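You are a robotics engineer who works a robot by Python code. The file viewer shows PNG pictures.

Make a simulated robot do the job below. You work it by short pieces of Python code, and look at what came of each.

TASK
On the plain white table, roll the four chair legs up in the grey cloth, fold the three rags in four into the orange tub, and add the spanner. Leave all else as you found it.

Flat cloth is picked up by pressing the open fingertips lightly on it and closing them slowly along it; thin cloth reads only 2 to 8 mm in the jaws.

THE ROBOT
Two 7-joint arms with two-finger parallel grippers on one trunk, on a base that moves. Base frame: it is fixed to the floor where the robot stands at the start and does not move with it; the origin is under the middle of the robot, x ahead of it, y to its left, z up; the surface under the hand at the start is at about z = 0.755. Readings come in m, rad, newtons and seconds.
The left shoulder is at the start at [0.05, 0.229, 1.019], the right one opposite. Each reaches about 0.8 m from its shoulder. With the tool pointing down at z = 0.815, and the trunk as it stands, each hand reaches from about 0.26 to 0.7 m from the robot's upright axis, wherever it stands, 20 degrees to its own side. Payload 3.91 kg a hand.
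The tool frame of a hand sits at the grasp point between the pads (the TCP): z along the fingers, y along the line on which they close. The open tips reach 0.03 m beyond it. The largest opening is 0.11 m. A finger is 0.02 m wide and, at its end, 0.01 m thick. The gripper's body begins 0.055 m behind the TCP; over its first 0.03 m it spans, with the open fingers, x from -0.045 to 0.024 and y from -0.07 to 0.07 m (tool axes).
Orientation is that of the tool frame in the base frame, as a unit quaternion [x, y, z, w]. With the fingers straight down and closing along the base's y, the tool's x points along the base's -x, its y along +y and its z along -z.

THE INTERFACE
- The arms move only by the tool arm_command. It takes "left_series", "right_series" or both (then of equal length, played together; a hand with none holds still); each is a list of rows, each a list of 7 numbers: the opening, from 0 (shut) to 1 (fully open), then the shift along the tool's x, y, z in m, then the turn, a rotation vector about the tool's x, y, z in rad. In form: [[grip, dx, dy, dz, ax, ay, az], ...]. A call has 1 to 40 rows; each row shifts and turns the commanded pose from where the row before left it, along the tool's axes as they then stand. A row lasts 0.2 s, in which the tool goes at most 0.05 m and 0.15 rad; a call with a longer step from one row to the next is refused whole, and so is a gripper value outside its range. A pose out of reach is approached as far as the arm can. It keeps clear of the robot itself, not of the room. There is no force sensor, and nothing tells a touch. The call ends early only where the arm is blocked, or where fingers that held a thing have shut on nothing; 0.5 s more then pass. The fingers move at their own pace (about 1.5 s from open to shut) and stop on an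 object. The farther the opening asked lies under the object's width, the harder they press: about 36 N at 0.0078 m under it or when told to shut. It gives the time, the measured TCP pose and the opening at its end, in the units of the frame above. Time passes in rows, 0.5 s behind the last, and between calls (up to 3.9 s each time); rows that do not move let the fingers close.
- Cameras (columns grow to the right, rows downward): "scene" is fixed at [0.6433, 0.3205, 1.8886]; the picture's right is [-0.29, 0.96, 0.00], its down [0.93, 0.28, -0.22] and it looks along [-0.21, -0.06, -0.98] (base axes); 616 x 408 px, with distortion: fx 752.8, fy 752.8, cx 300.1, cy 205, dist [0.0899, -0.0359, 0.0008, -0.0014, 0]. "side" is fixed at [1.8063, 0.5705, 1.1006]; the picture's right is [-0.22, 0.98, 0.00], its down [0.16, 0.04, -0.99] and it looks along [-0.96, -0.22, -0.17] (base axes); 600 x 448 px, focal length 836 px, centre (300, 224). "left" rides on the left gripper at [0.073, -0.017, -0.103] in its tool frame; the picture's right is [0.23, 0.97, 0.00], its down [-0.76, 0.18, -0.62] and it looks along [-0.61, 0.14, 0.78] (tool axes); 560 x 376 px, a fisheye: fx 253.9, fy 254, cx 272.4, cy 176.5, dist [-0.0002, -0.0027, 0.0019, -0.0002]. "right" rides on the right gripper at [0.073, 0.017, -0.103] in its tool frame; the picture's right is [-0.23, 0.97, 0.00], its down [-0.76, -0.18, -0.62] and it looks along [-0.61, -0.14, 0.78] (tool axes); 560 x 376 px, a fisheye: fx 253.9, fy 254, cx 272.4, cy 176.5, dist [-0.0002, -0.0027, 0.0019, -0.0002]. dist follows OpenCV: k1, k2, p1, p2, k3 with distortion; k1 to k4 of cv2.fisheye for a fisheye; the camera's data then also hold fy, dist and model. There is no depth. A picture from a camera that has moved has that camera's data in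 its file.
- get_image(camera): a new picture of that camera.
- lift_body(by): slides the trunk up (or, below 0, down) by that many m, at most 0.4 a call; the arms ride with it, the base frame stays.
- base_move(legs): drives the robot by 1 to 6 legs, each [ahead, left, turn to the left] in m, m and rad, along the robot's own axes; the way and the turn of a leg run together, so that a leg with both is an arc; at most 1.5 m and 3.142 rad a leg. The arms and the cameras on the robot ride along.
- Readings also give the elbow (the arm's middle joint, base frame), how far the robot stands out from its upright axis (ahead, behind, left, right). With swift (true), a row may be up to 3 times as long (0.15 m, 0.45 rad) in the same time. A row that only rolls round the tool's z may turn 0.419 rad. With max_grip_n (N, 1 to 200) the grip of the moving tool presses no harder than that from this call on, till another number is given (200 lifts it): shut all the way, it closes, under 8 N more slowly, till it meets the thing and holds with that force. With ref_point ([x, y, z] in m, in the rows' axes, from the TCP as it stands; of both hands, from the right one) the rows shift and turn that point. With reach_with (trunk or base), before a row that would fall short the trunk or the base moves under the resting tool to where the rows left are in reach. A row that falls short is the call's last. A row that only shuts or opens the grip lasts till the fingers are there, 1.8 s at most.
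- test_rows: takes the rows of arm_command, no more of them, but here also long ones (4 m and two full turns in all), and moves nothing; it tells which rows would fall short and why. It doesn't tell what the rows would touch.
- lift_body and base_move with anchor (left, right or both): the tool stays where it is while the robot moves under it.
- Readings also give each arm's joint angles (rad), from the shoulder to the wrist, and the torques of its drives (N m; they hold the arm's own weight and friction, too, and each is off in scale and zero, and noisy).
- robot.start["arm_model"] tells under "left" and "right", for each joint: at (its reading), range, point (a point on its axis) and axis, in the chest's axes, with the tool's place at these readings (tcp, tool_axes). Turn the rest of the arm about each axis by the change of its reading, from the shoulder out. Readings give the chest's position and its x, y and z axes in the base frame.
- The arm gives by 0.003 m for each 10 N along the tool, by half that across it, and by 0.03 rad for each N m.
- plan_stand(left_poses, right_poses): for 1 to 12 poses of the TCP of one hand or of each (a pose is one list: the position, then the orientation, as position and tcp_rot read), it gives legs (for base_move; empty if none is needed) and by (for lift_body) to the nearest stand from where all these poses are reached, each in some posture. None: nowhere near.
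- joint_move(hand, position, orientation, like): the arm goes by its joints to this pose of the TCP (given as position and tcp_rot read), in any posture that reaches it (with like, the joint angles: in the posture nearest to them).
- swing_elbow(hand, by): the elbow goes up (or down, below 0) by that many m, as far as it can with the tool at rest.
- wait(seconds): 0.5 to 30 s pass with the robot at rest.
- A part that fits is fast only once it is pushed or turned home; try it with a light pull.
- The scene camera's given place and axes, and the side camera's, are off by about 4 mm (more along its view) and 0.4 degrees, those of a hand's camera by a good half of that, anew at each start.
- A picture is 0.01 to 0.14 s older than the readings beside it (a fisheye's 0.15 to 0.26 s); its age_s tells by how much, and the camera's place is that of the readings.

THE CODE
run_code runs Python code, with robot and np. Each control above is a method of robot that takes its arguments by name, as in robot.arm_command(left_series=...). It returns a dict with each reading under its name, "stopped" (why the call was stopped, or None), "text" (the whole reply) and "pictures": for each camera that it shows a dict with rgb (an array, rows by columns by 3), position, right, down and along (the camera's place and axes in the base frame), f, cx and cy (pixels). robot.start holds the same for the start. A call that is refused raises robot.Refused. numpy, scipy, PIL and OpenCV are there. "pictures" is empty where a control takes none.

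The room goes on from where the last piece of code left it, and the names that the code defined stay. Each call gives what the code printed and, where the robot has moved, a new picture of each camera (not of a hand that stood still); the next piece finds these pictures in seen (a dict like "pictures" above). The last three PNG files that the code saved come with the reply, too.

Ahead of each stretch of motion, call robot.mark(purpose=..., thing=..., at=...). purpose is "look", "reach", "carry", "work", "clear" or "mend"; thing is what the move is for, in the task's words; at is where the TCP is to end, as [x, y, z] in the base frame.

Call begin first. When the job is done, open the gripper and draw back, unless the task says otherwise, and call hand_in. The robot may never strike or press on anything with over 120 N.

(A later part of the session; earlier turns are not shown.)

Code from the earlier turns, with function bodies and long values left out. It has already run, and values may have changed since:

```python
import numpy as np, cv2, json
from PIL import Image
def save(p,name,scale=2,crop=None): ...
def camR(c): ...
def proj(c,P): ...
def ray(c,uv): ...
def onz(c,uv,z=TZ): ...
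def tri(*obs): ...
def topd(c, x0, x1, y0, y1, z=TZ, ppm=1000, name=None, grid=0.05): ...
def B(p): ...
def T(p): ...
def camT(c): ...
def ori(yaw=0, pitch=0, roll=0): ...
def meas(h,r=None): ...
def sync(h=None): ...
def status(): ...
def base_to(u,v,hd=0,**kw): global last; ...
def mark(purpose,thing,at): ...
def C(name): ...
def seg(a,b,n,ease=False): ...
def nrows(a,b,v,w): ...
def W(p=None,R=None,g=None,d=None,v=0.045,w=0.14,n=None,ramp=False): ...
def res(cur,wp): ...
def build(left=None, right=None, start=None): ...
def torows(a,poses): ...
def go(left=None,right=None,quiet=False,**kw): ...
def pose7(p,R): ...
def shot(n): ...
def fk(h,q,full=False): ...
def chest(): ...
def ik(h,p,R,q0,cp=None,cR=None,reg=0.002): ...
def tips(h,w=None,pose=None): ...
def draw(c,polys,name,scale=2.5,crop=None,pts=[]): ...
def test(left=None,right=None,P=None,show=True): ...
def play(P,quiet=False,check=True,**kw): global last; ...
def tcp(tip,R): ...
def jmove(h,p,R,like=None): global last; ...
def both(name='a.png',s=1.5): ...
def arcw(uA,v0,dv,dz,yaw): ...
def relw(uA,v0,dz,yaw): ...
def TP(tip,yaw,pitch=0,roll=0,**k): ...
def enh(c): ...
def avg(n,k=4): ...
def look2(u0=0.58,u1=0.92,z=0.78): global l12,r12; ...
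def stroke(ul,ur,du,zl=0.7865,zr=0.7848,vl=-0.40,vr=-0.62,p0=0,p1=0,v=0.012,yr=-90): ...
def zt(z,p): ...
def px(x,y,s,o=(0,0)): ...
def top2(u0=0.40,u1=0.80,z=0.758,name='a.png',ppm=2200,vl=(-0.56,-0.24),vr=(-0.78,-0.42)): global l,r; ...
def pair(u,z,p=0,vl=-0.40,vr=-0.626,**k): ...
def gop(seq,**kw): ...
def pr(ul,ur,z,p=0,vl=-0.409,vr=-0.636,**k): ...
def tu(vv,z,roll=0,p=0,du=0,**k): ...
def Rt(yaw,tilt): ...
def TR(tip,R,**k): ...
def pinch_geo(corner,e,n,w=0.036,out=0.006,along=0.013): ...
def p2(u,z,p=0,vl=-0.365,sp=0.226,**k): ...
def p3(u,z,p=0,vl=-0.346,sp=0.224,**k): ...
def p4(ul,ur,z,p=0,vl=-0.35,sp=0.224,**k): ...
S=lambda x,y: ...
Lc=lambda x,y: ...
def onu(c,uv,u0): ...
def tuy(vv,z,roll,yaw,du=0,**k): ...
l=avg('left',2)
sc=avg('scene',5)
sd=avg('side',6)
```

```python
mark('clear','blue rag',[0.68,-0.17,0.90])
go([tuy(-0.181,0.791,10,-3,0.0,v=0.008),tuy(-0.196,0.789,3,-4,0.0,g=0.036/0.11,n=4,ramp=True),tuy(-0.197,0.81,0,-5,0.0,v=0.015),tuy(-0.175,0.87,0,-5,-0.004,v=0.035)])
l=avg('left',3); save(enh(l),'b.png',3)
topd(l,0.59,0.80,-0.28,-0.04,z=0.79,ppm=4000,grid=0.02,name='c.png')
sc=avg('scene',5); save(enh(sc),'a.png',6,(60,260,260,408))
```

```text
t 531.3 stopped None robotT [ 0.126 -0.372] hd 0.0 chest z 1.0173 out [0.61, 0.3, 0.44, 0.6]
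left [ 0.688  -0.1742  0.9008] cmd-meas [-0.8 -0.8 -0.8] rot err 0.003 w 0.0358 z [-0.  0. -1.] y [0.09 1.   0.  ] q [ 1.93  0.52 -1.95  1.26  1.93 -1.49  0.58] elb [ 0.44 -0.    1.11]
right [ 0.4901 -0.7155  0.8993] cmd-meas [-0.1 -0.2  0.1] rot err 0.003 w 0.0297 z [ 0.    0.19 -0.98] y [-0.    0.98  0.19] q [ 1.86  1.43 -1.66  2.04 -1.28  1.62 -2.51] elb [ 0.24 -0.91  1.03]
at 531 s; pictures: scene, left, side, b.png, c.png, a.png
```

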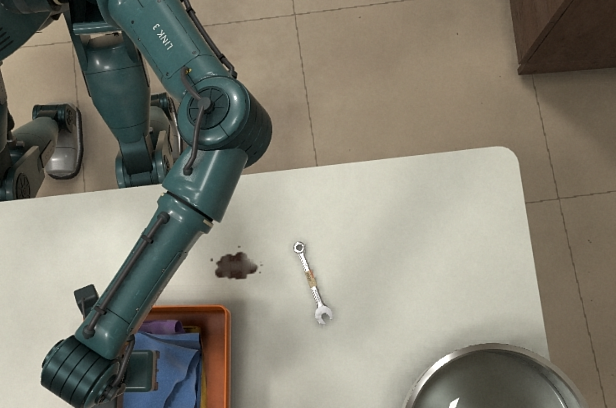

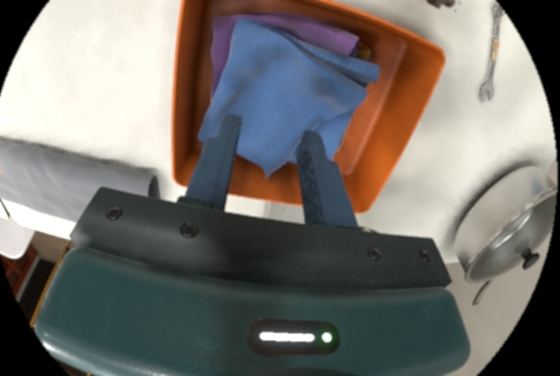

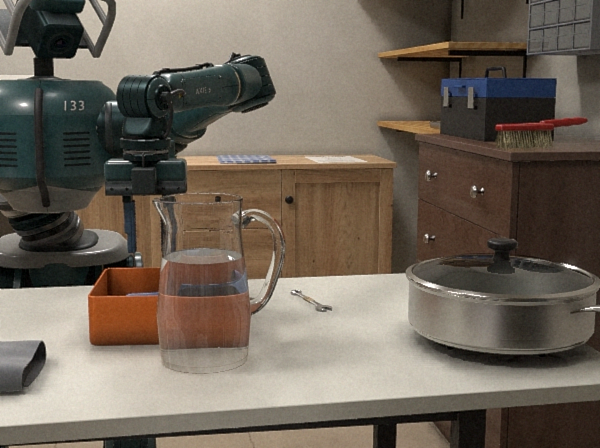

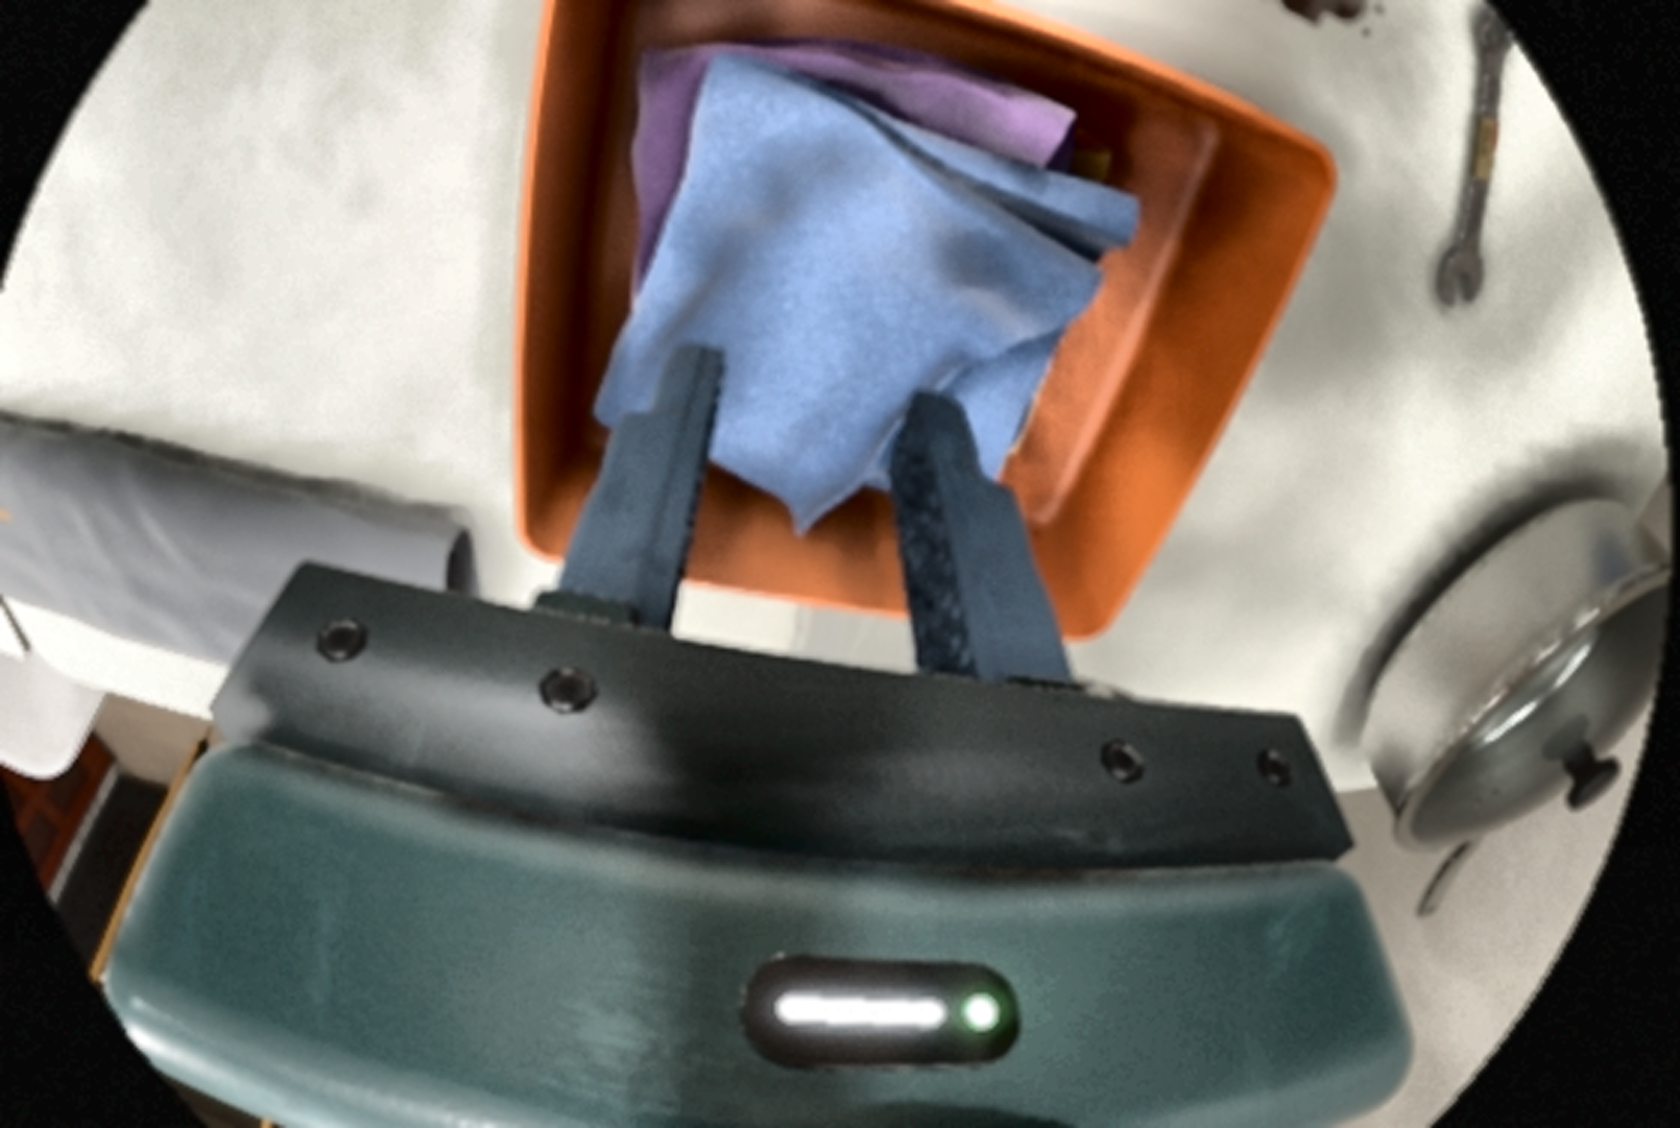

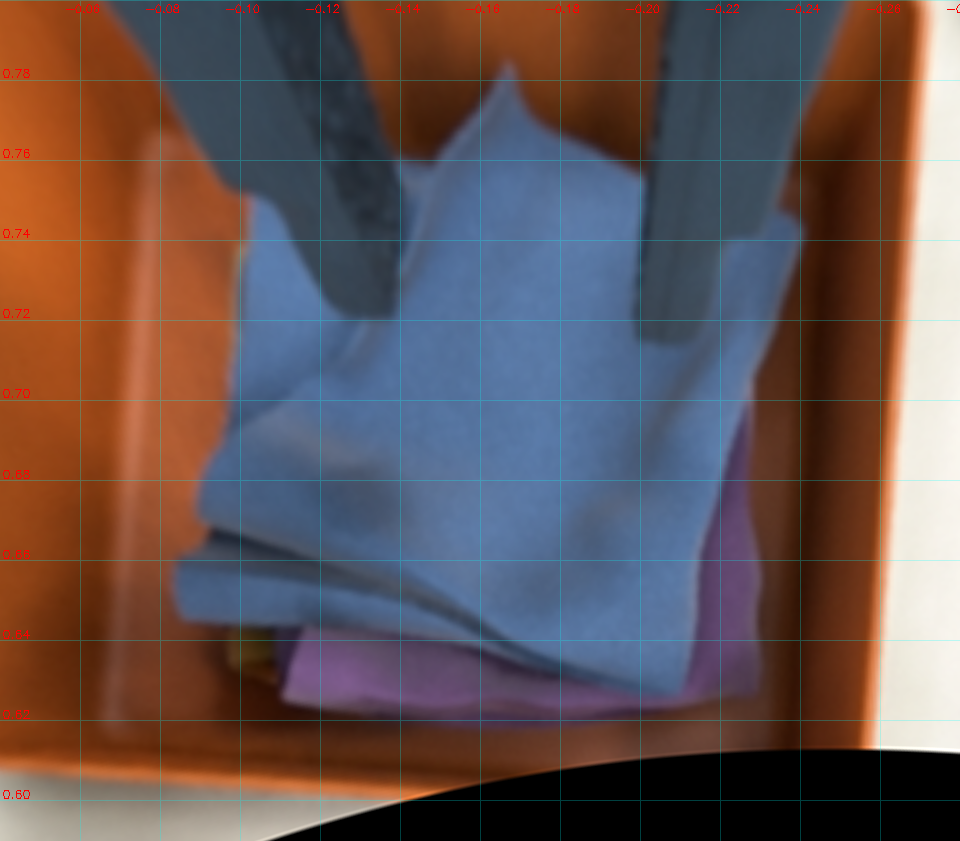

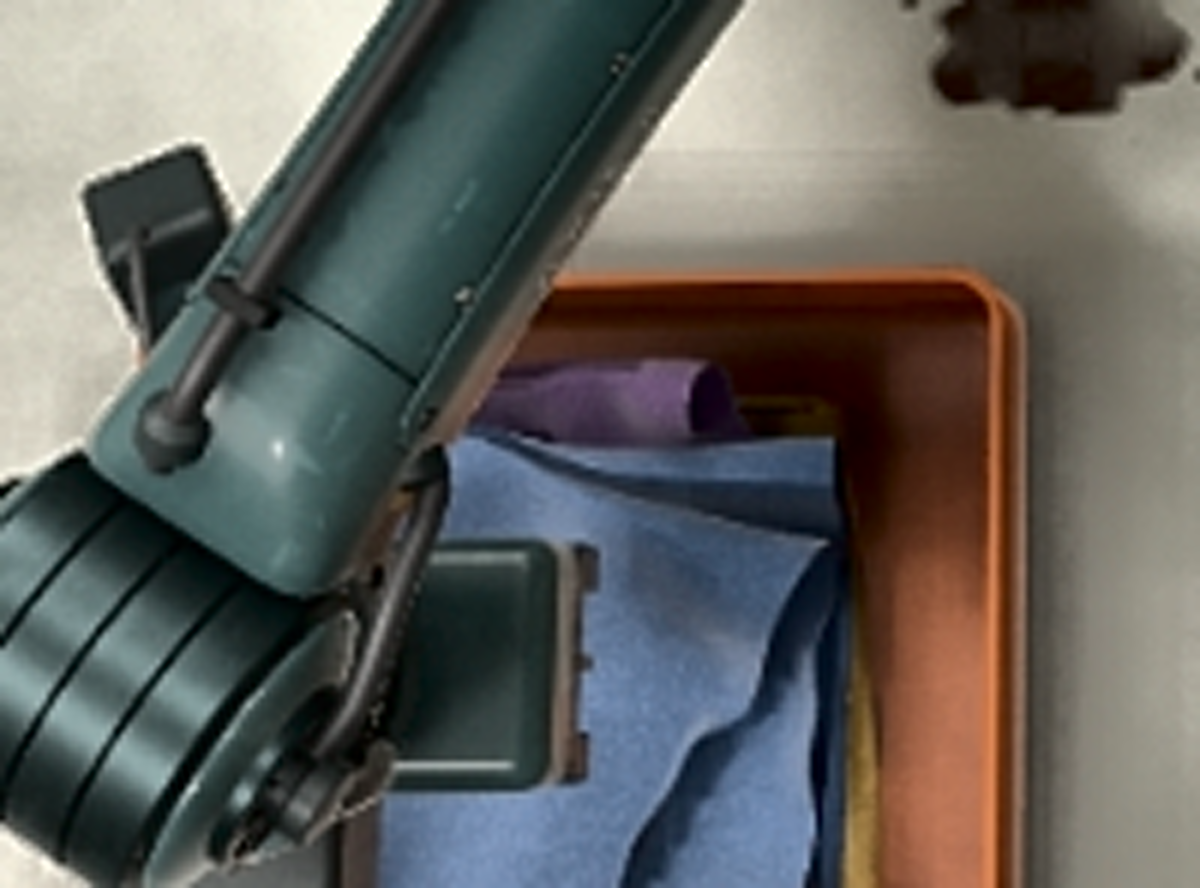

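```python
l1=l
mark('mend','blue rag',[0.733,-0.14,0.865])
go([TP([0.715,-0.155,0.862],-8,14,0,v=0.025),TP([0.742,-0.135,0.838],-10,25,0,v=0.02)])
l=avg('left',5); save(enh(l),'b.png',3)
topd(l,0.62,0.81,-0.27,-0.05,z=0.79,ppm=4500,grid=0.02,name='c.png')
save(enh(l1),'a.png',7,(190,10,390,190))
```

```text
t 532.6 stopped None robotT [ 0.126 -0.372] hd 0.0 chest z 1.0169 out [0.63, 0.3, 0.49, 0.6]
left [ 0.73   -0.1351  0.8651] cmd-meas [-0.7  0.1  0.1] rot err 0.006 w 0.0358 z [ 0.42 -0.   -0.91] y [0.16 0.98 0.07] q [ 1.92  0.7  -2.04  1.51  1.53 -1.05  0.65] elb [0.41 0.04 1.09]
right [ 0.49   -0.7156  0.8993] cmd-meas [-0.  -0.1  0.1] rot err 0.003 w 0.0297 z [ 0.    0.19 -0.98] y [0.   0.98 0.19] q [ 1.86  1.43 -1.65  2.04 -1.28  1.62 -2.51] elb [ 0.24 -0.91  1.03]
at 533 s; pictures: scene, left, side, b.png, c.png, a.png
```

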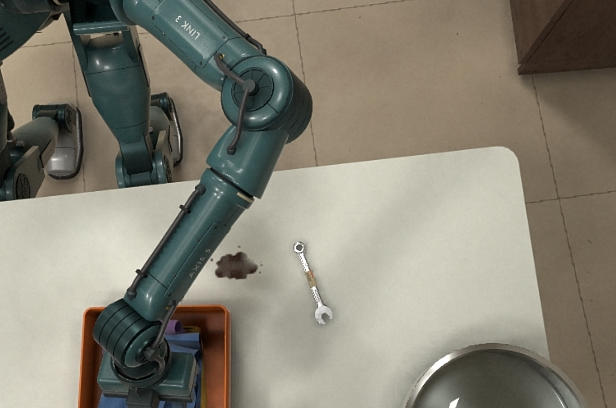

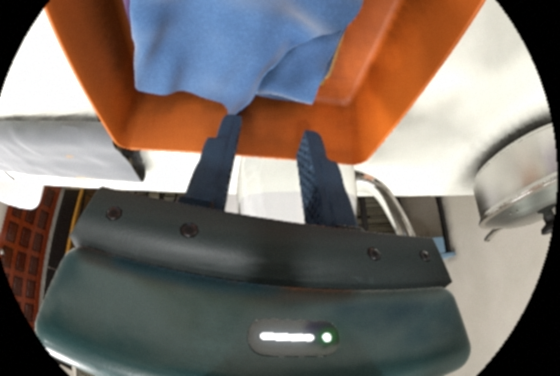

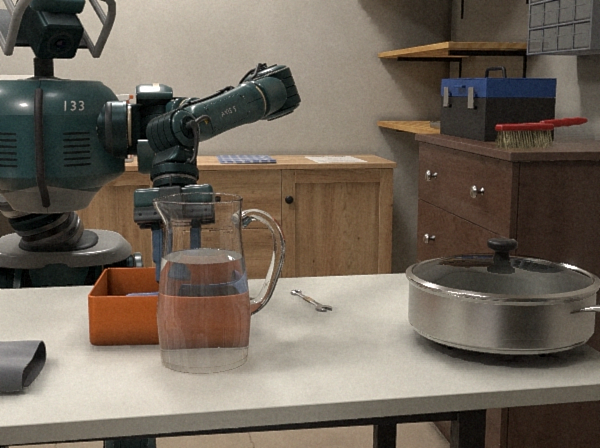

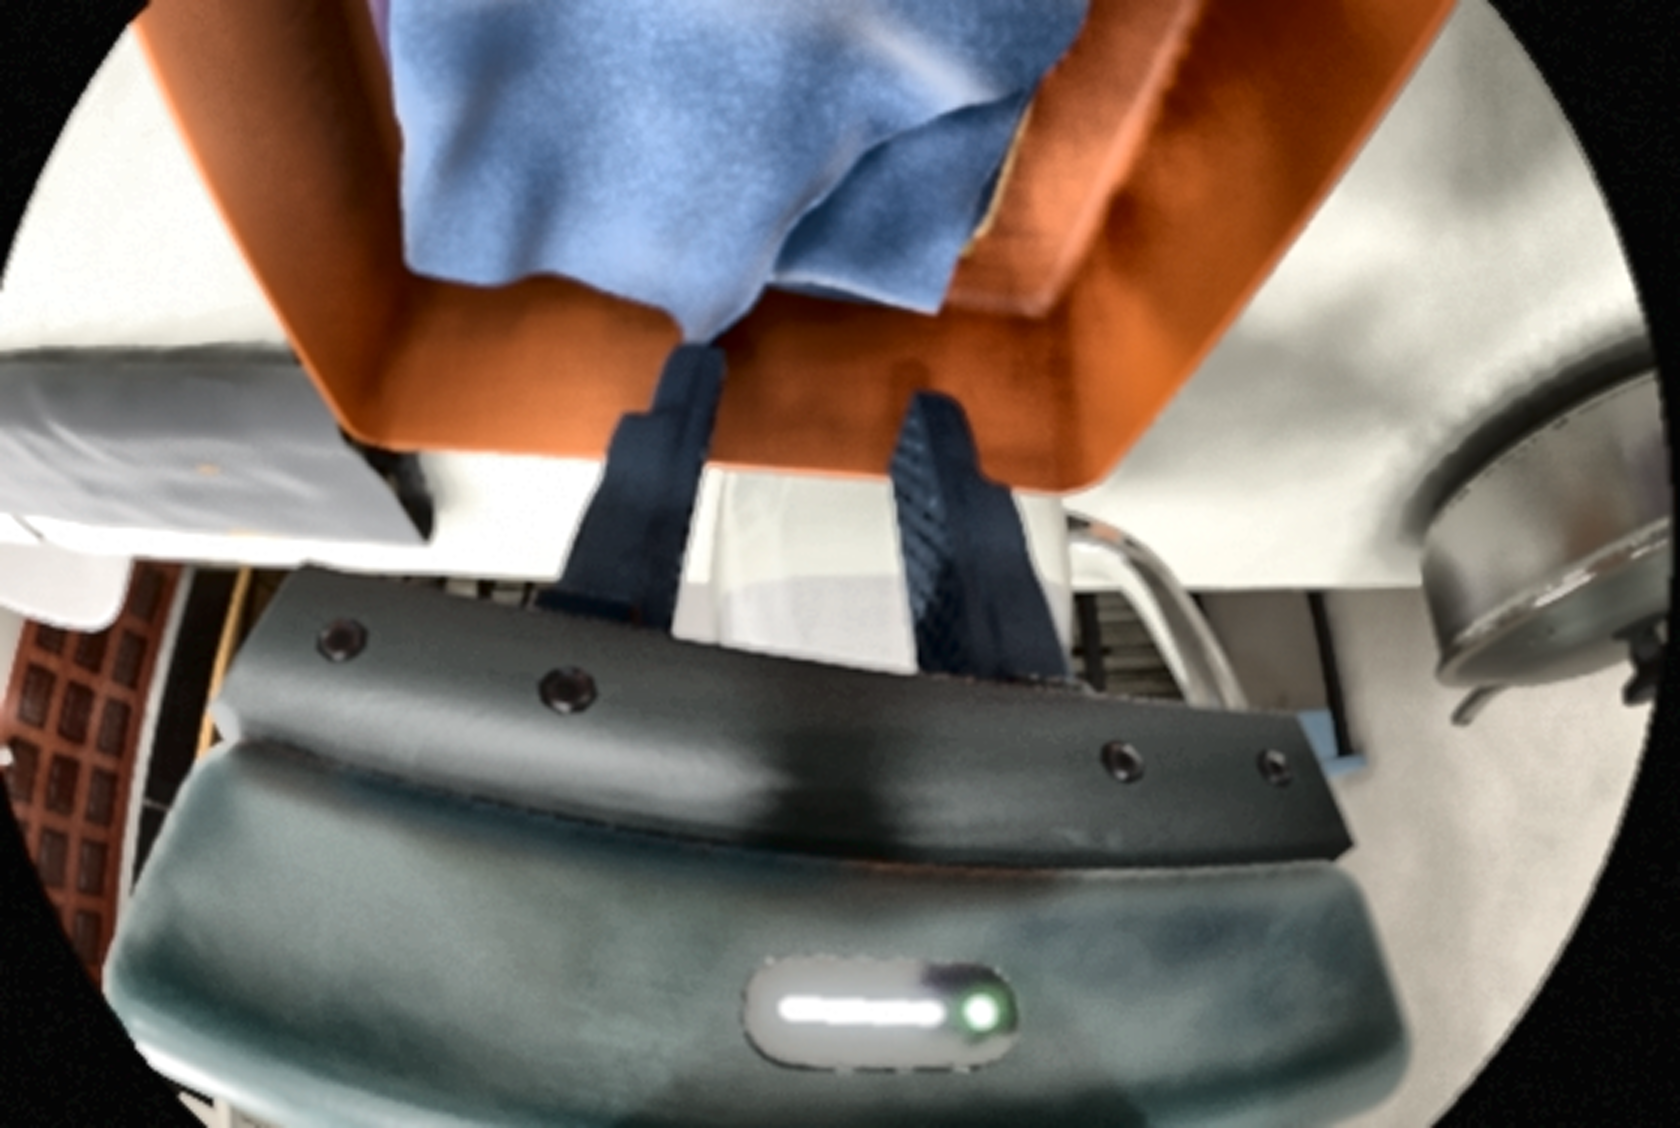

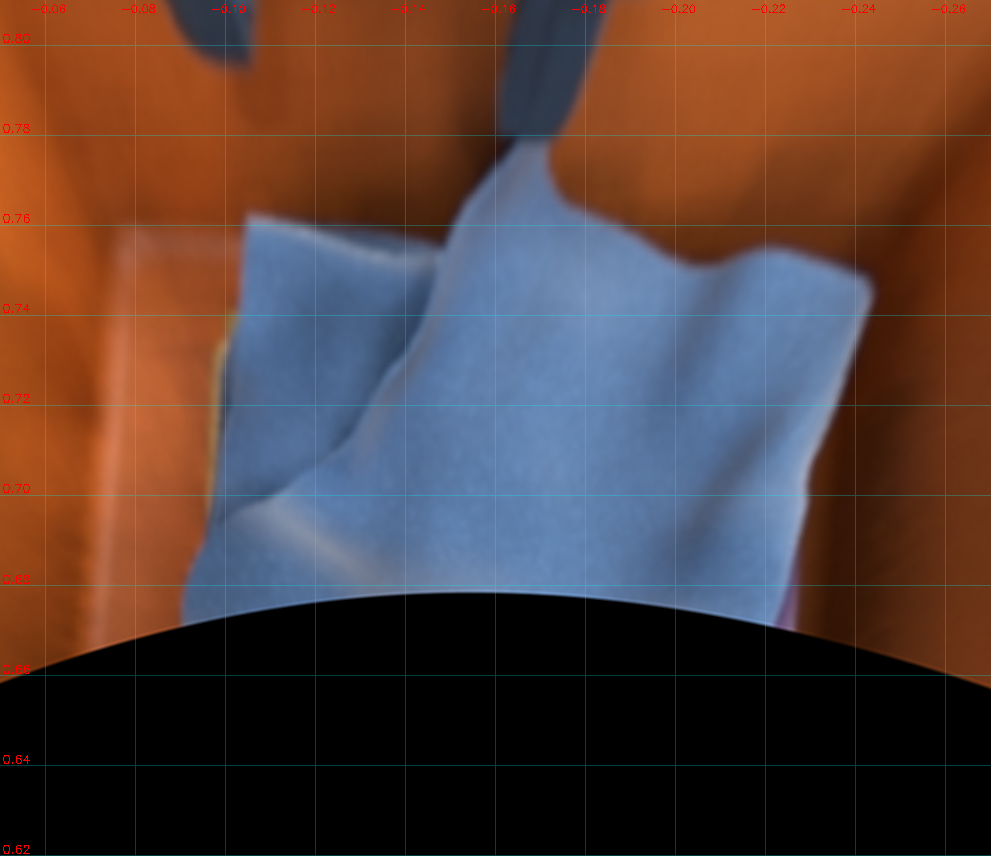

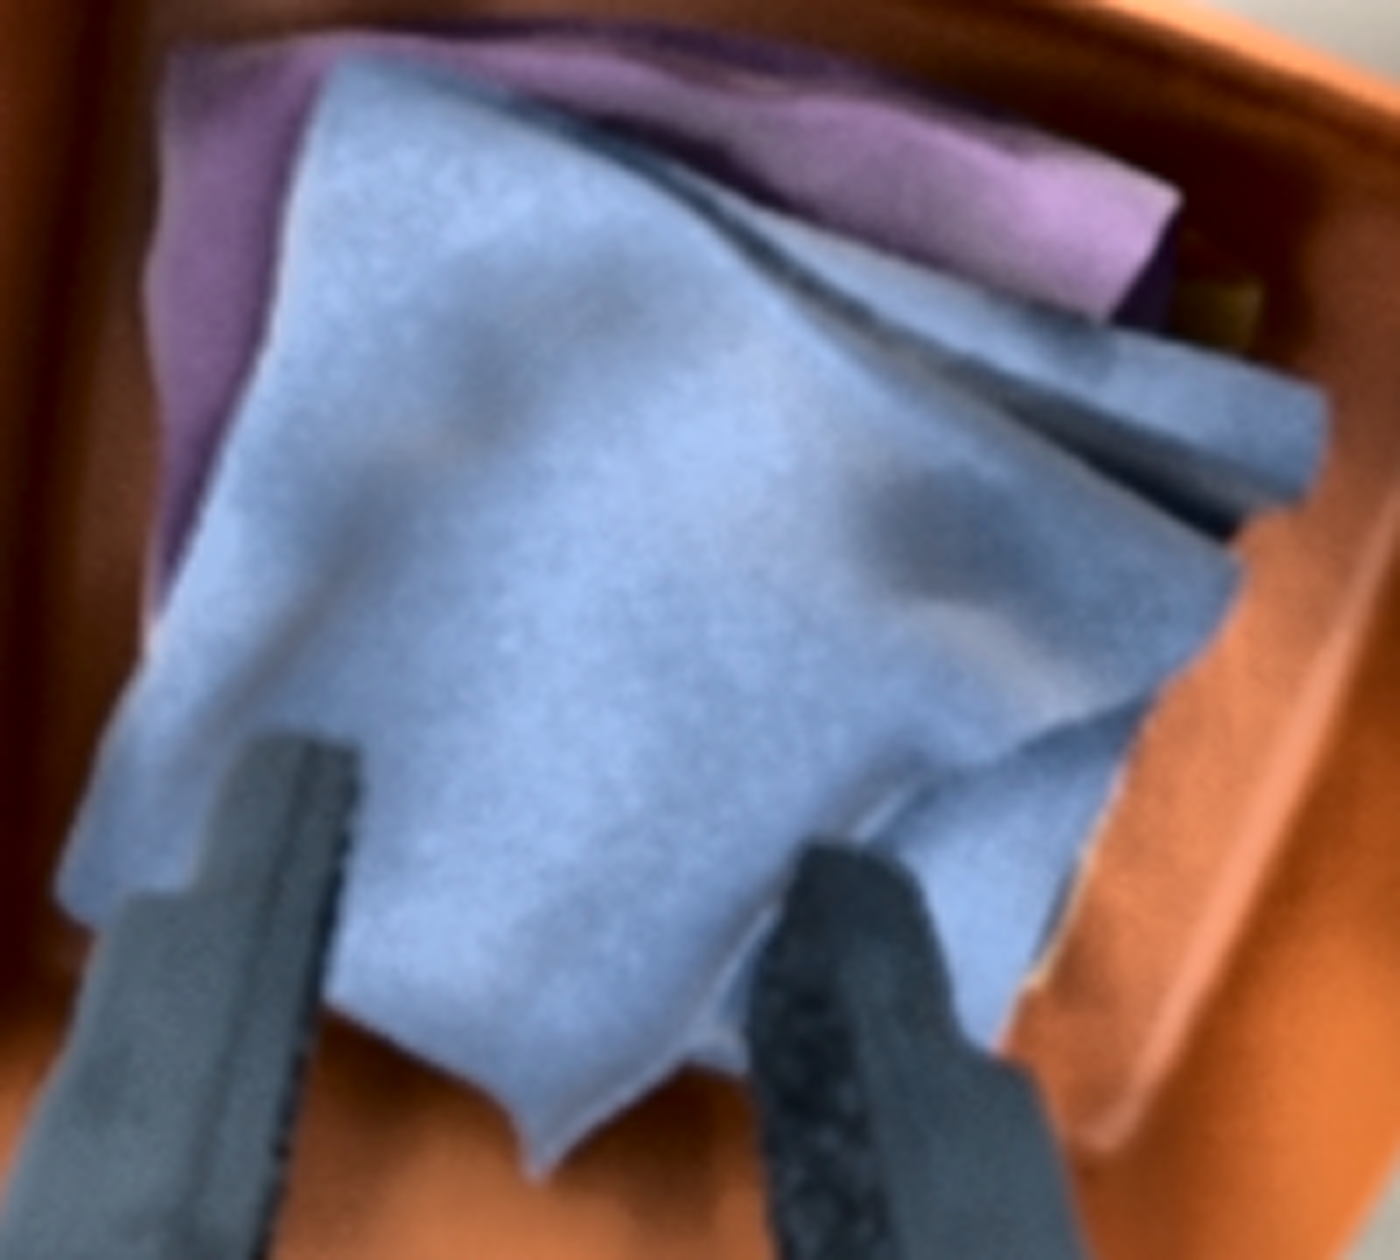

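```python
A=lambda x,y:(l1,px(x,y,7,(190,10))); Bq=lambda x,y:(l,px(x,y,3,(0,0)))
for nm,a,b in (('corner',(538,1180),(692,362)),('kink',(700,1035),(765,280)),('edge',(925,778),(872,142)),('spine',(58,905),(410,268)),('faredge',(500,1095),(670,315))):
    p,e=tri(A(*a),Bq(*b)); print(nm,p.round(4),np.round(e,4))
ims=[]
for z in (0.785,0.795,0.805):
    a=topd(enh(l1),0.68,0.80,-0.20,-0.08,z=z,ppm=4000,grid=0.02); b=topd(enh(l),0.68,0.80,-0.20,-0.08,z=z,ppm=4000,grid=0.02)
    ims.append(np.vstack([a,b]))
Image.fromarray(np.hstack(ims)).save('a.png')
save(enh(l),'b.png',8,(200,10,360,130))
sc=avg('scene',5)
```

```text
corner [ 0.7764 -0.1676  0.7989] [0.0005 0.0005]
kink [ 0.7512 -0.148   0.7931] [0.001 0.001]
edge [ 0.7044 -0.1272  0.7992] [0.0004 0.0004]
spine [ 0.7405 -0.2383  0.7962] [0.0001 0.0001]
faredge [ 0.7697 -0.1743  0.7882] [0.0005 0.0005]
at 533 s; pictures: a.png, b.png
```

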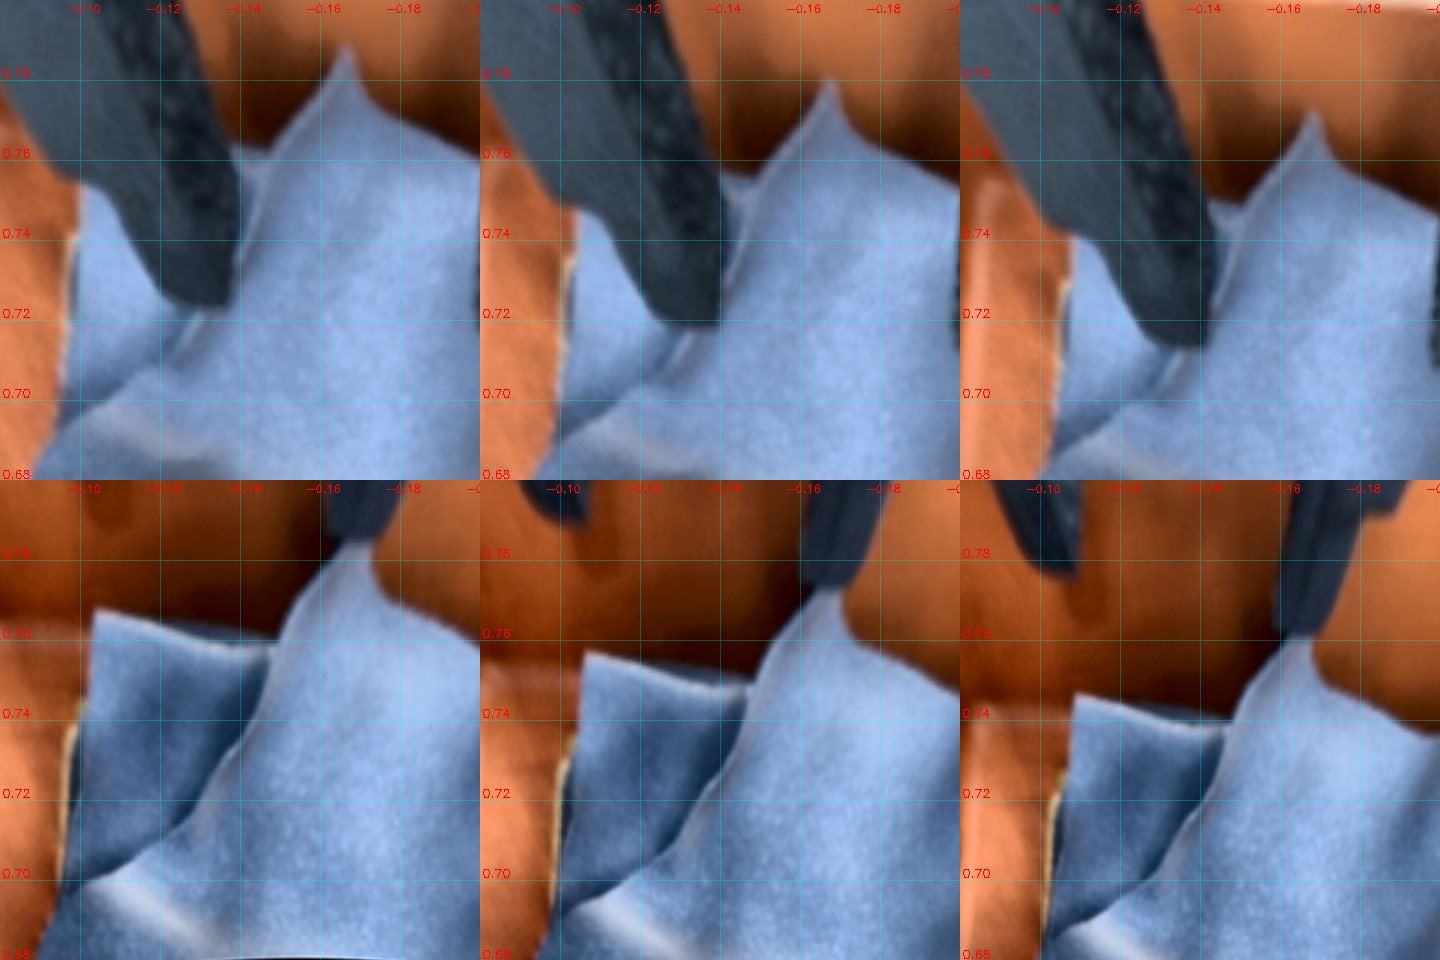

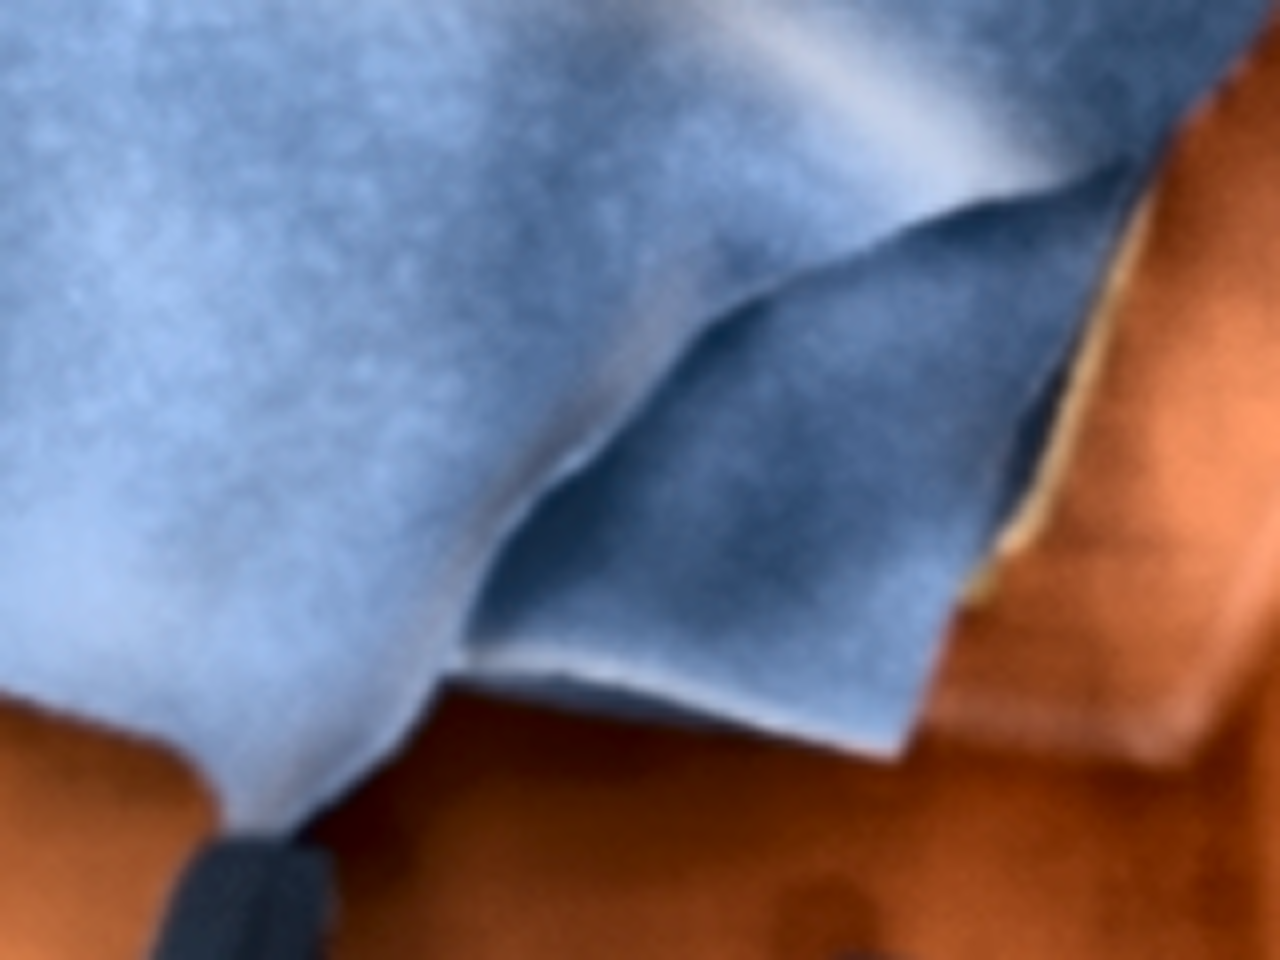

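```python
mark('mend','blue rag',[0.733,-0.152,0.825])
go([TP([0.744,-0.148,0.805],-15,20,0,g=0.03/0.11,v=0.018),TP([0.745,-0.150,0.7855],-15,20,0,v=0.008)])
l=shot('left'); save(enh(l),'a.png',5,(150,10,400,200))
go([TP([0.744,-0.155,0.7855],-15,20,0,g=0,n=5,ramp=True),W(n=2),TP([0.743,-0.150,0.797],-15,20,0,v=0.008)])
l=shot('left'); save(enh(l),'b.png',5,(150,10,400,200))
sc=avg('scene',4); save(enh(sc),'c.png',6,(60,260,260,408))
```

```text
t 534.1 stopped None robotT [ 0.126 -0.372] hd 0.0 chest z 1.0169 out [0.63, 0.3, 0.46, 0.6]
left [ 0.7353 -0.1498  0.8143] cmd-meas [-0.6 -0.2 -0.6] rot err 0.004 w 0.0299 z [ 0.34 -0.   -0.94] y [0.25 0.96 0.09] q [ 1.8   0.62 -2.03  1.4   1.56 -1.04  0.53] elb [0.44 0.02 1.07]
right [ 0.4901 -0.7155  0.8993] cmd-meas [-0.1 -0.2  0.1] rot err 0.003 w 0.0297 z [ 0.    0.19 -0.98] y [-0.    0.98  0.19] q [ 1.86  1.43 -1.65  2.04 -1.28  1.62 -2.51] elb [ 0.24 -0.91  1.03]
t 536.3 stopped None robotT [ 0.126 -0.372] hd 0.0 chest z 1.0169 out [0.63, 0.3, 0.47, 0.6]
left [ 0.7337 -0.1497  0.8256] cmd-meas [-0.9 -0.3 -0.4] rot err 0.002 w 0.0018 z [ 0.34  0.   -0.94] y [0.25 0.97 0.09] q [ 1.82  0.63 -2.01  1.41  1.57 -1.06  0.53] elb [0.43 0.02 1.07]
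right [ 0.4901 -0.7155  0.8993] cmd-meas [-0.1 -0.2  0.1] rot err 0.003 w 0.0297 z [ 0.    0.19 -0.98] y [-0.    0.98  0.19] q [ 1.86  1.43 -1.65  2.04 -1.28  1.62 -2.51] elb [ 0.24 -0.91  1.03]
at 536 s; pictures: scene, left, side, a.png, b.png, c.png
```

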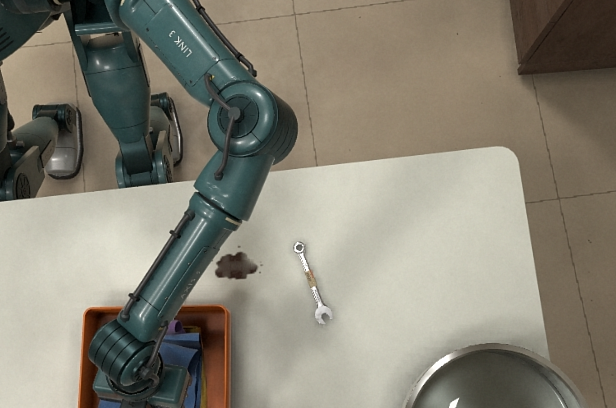

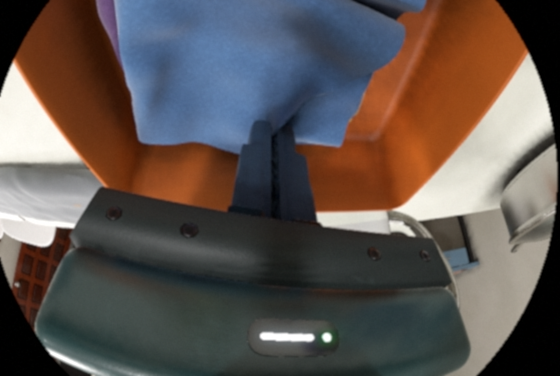

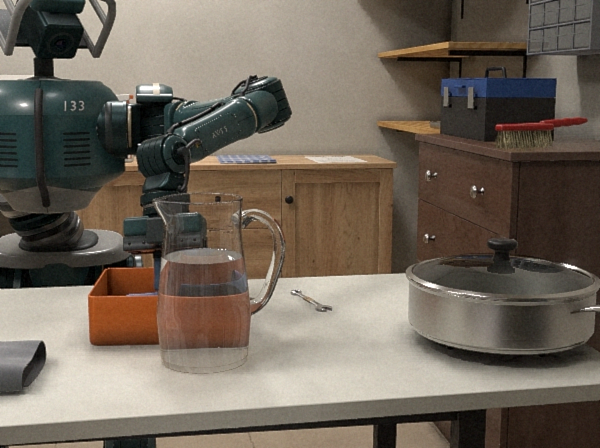

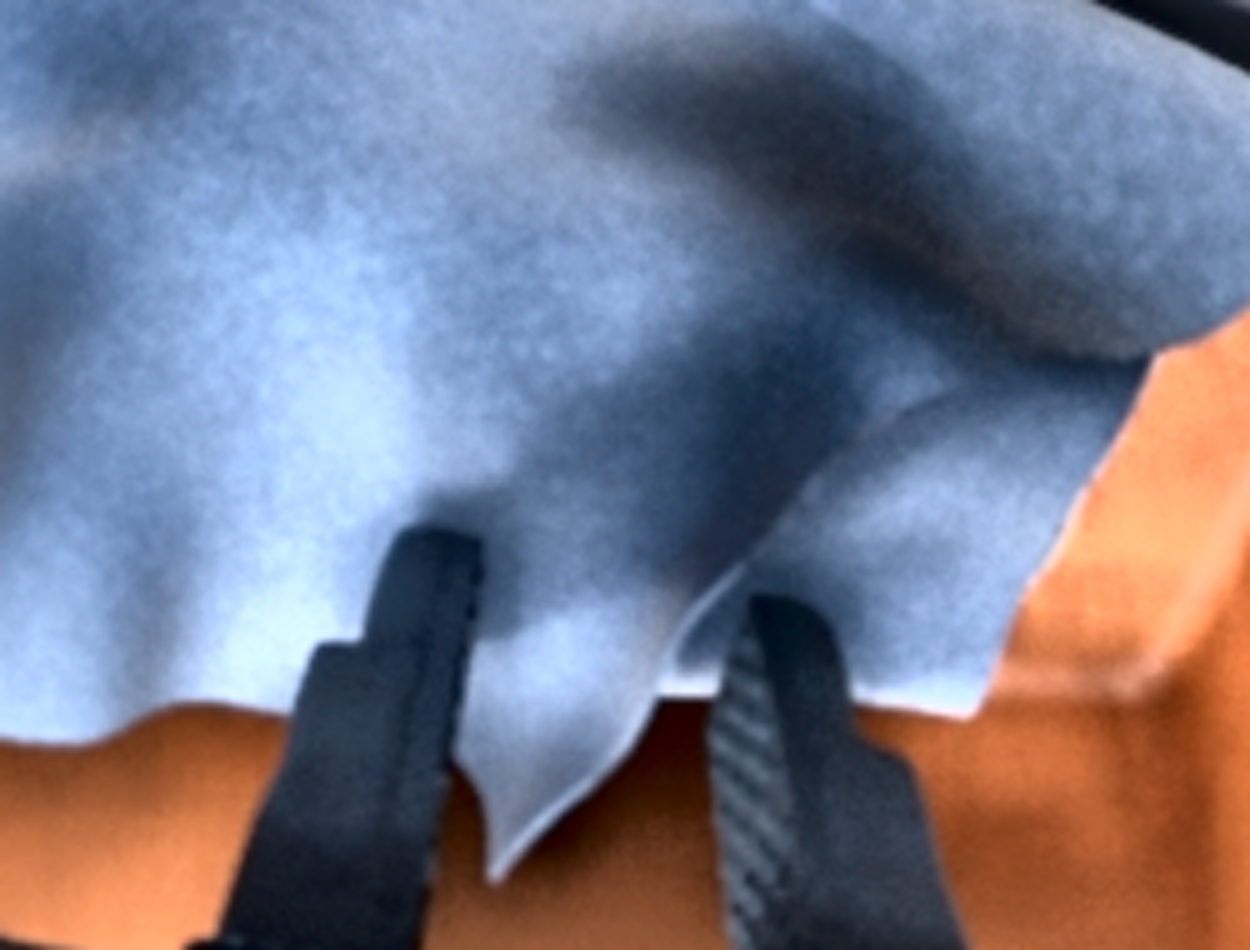

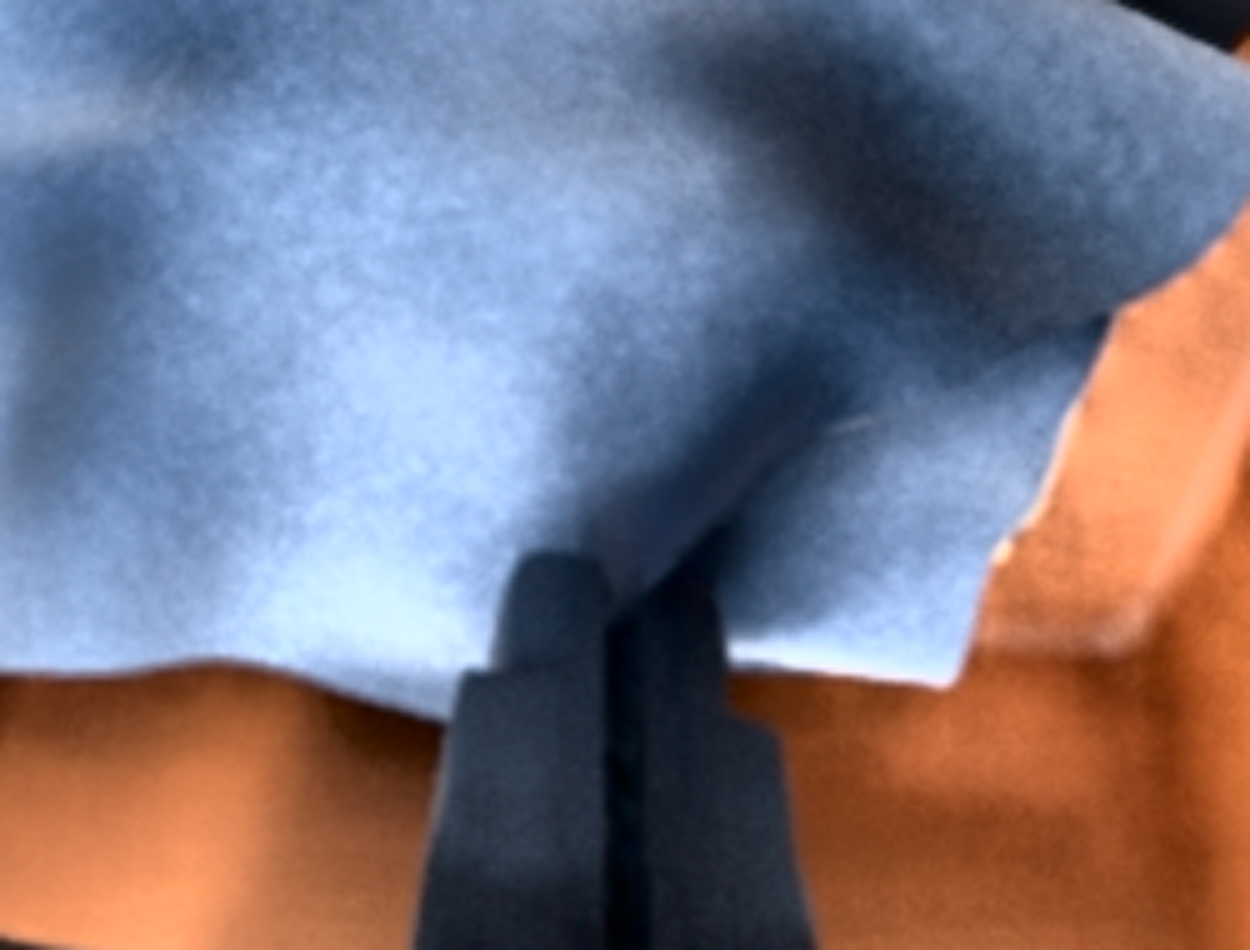

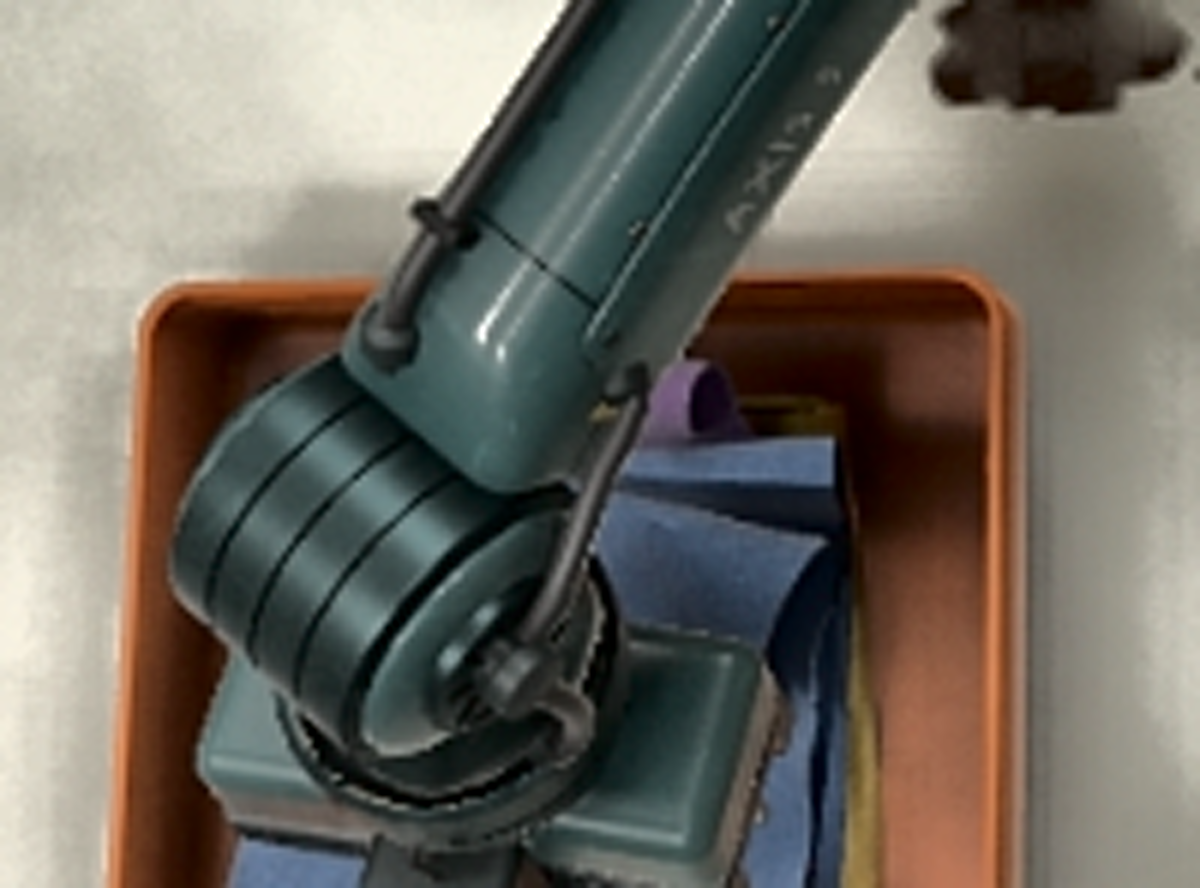

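```python
mark('mend','blue rag',[0.72,-0.113,0.825])
go([TP([0.735,-0.133,0.798],-8,20,-4,v=0.008),TP([0.729,-0.118,0.796],-3,20,-9,v=0.008)])
l=avg('left',2); save(enh(l),'b.png',3)
topd(l,0.62,0.81,-0.27,-0.05,z=0.79,ppm=4500,grid=0.02,name='a.png')
sc=avg('scene',4); save(enh(sc),'c.png',6,(60,260,260,408))
```

```text
t 537.9 stopped None robotT [ 0.126 -0.372] hd 0.0 chest z 1.0158 out [0.62, 0.3, 0.51, 0.6]
left [ 0.7199 -0.1128  0.8248] cmd-meas [-1.2 -0.8 -1. ] rot err 0.003 w 0.0018 z [ 0.34 -0.15 -0.93] y [ 0.05  0.99 -0.14] q [ 1.81  0.8  -1.98  1.46  1.68 -0.98  0.61] elb [0.4  0.07 1.06]
right [ 0.4901 -0.7154  0.8993] cmd-meas [-0.1 -0.3  0.1] rot err 0.003 w 0.0297 z [ 0.    0.19 -0.98] y [-0.    0.98  0.19] q [ 1.87  1.43 -1.65  2.04 -1.28  1.62 -2.51] elb [ 0.24 -0.91  1.03]
at 538 s; pictures: scene, left, side, b.png, a.png, c.png
```

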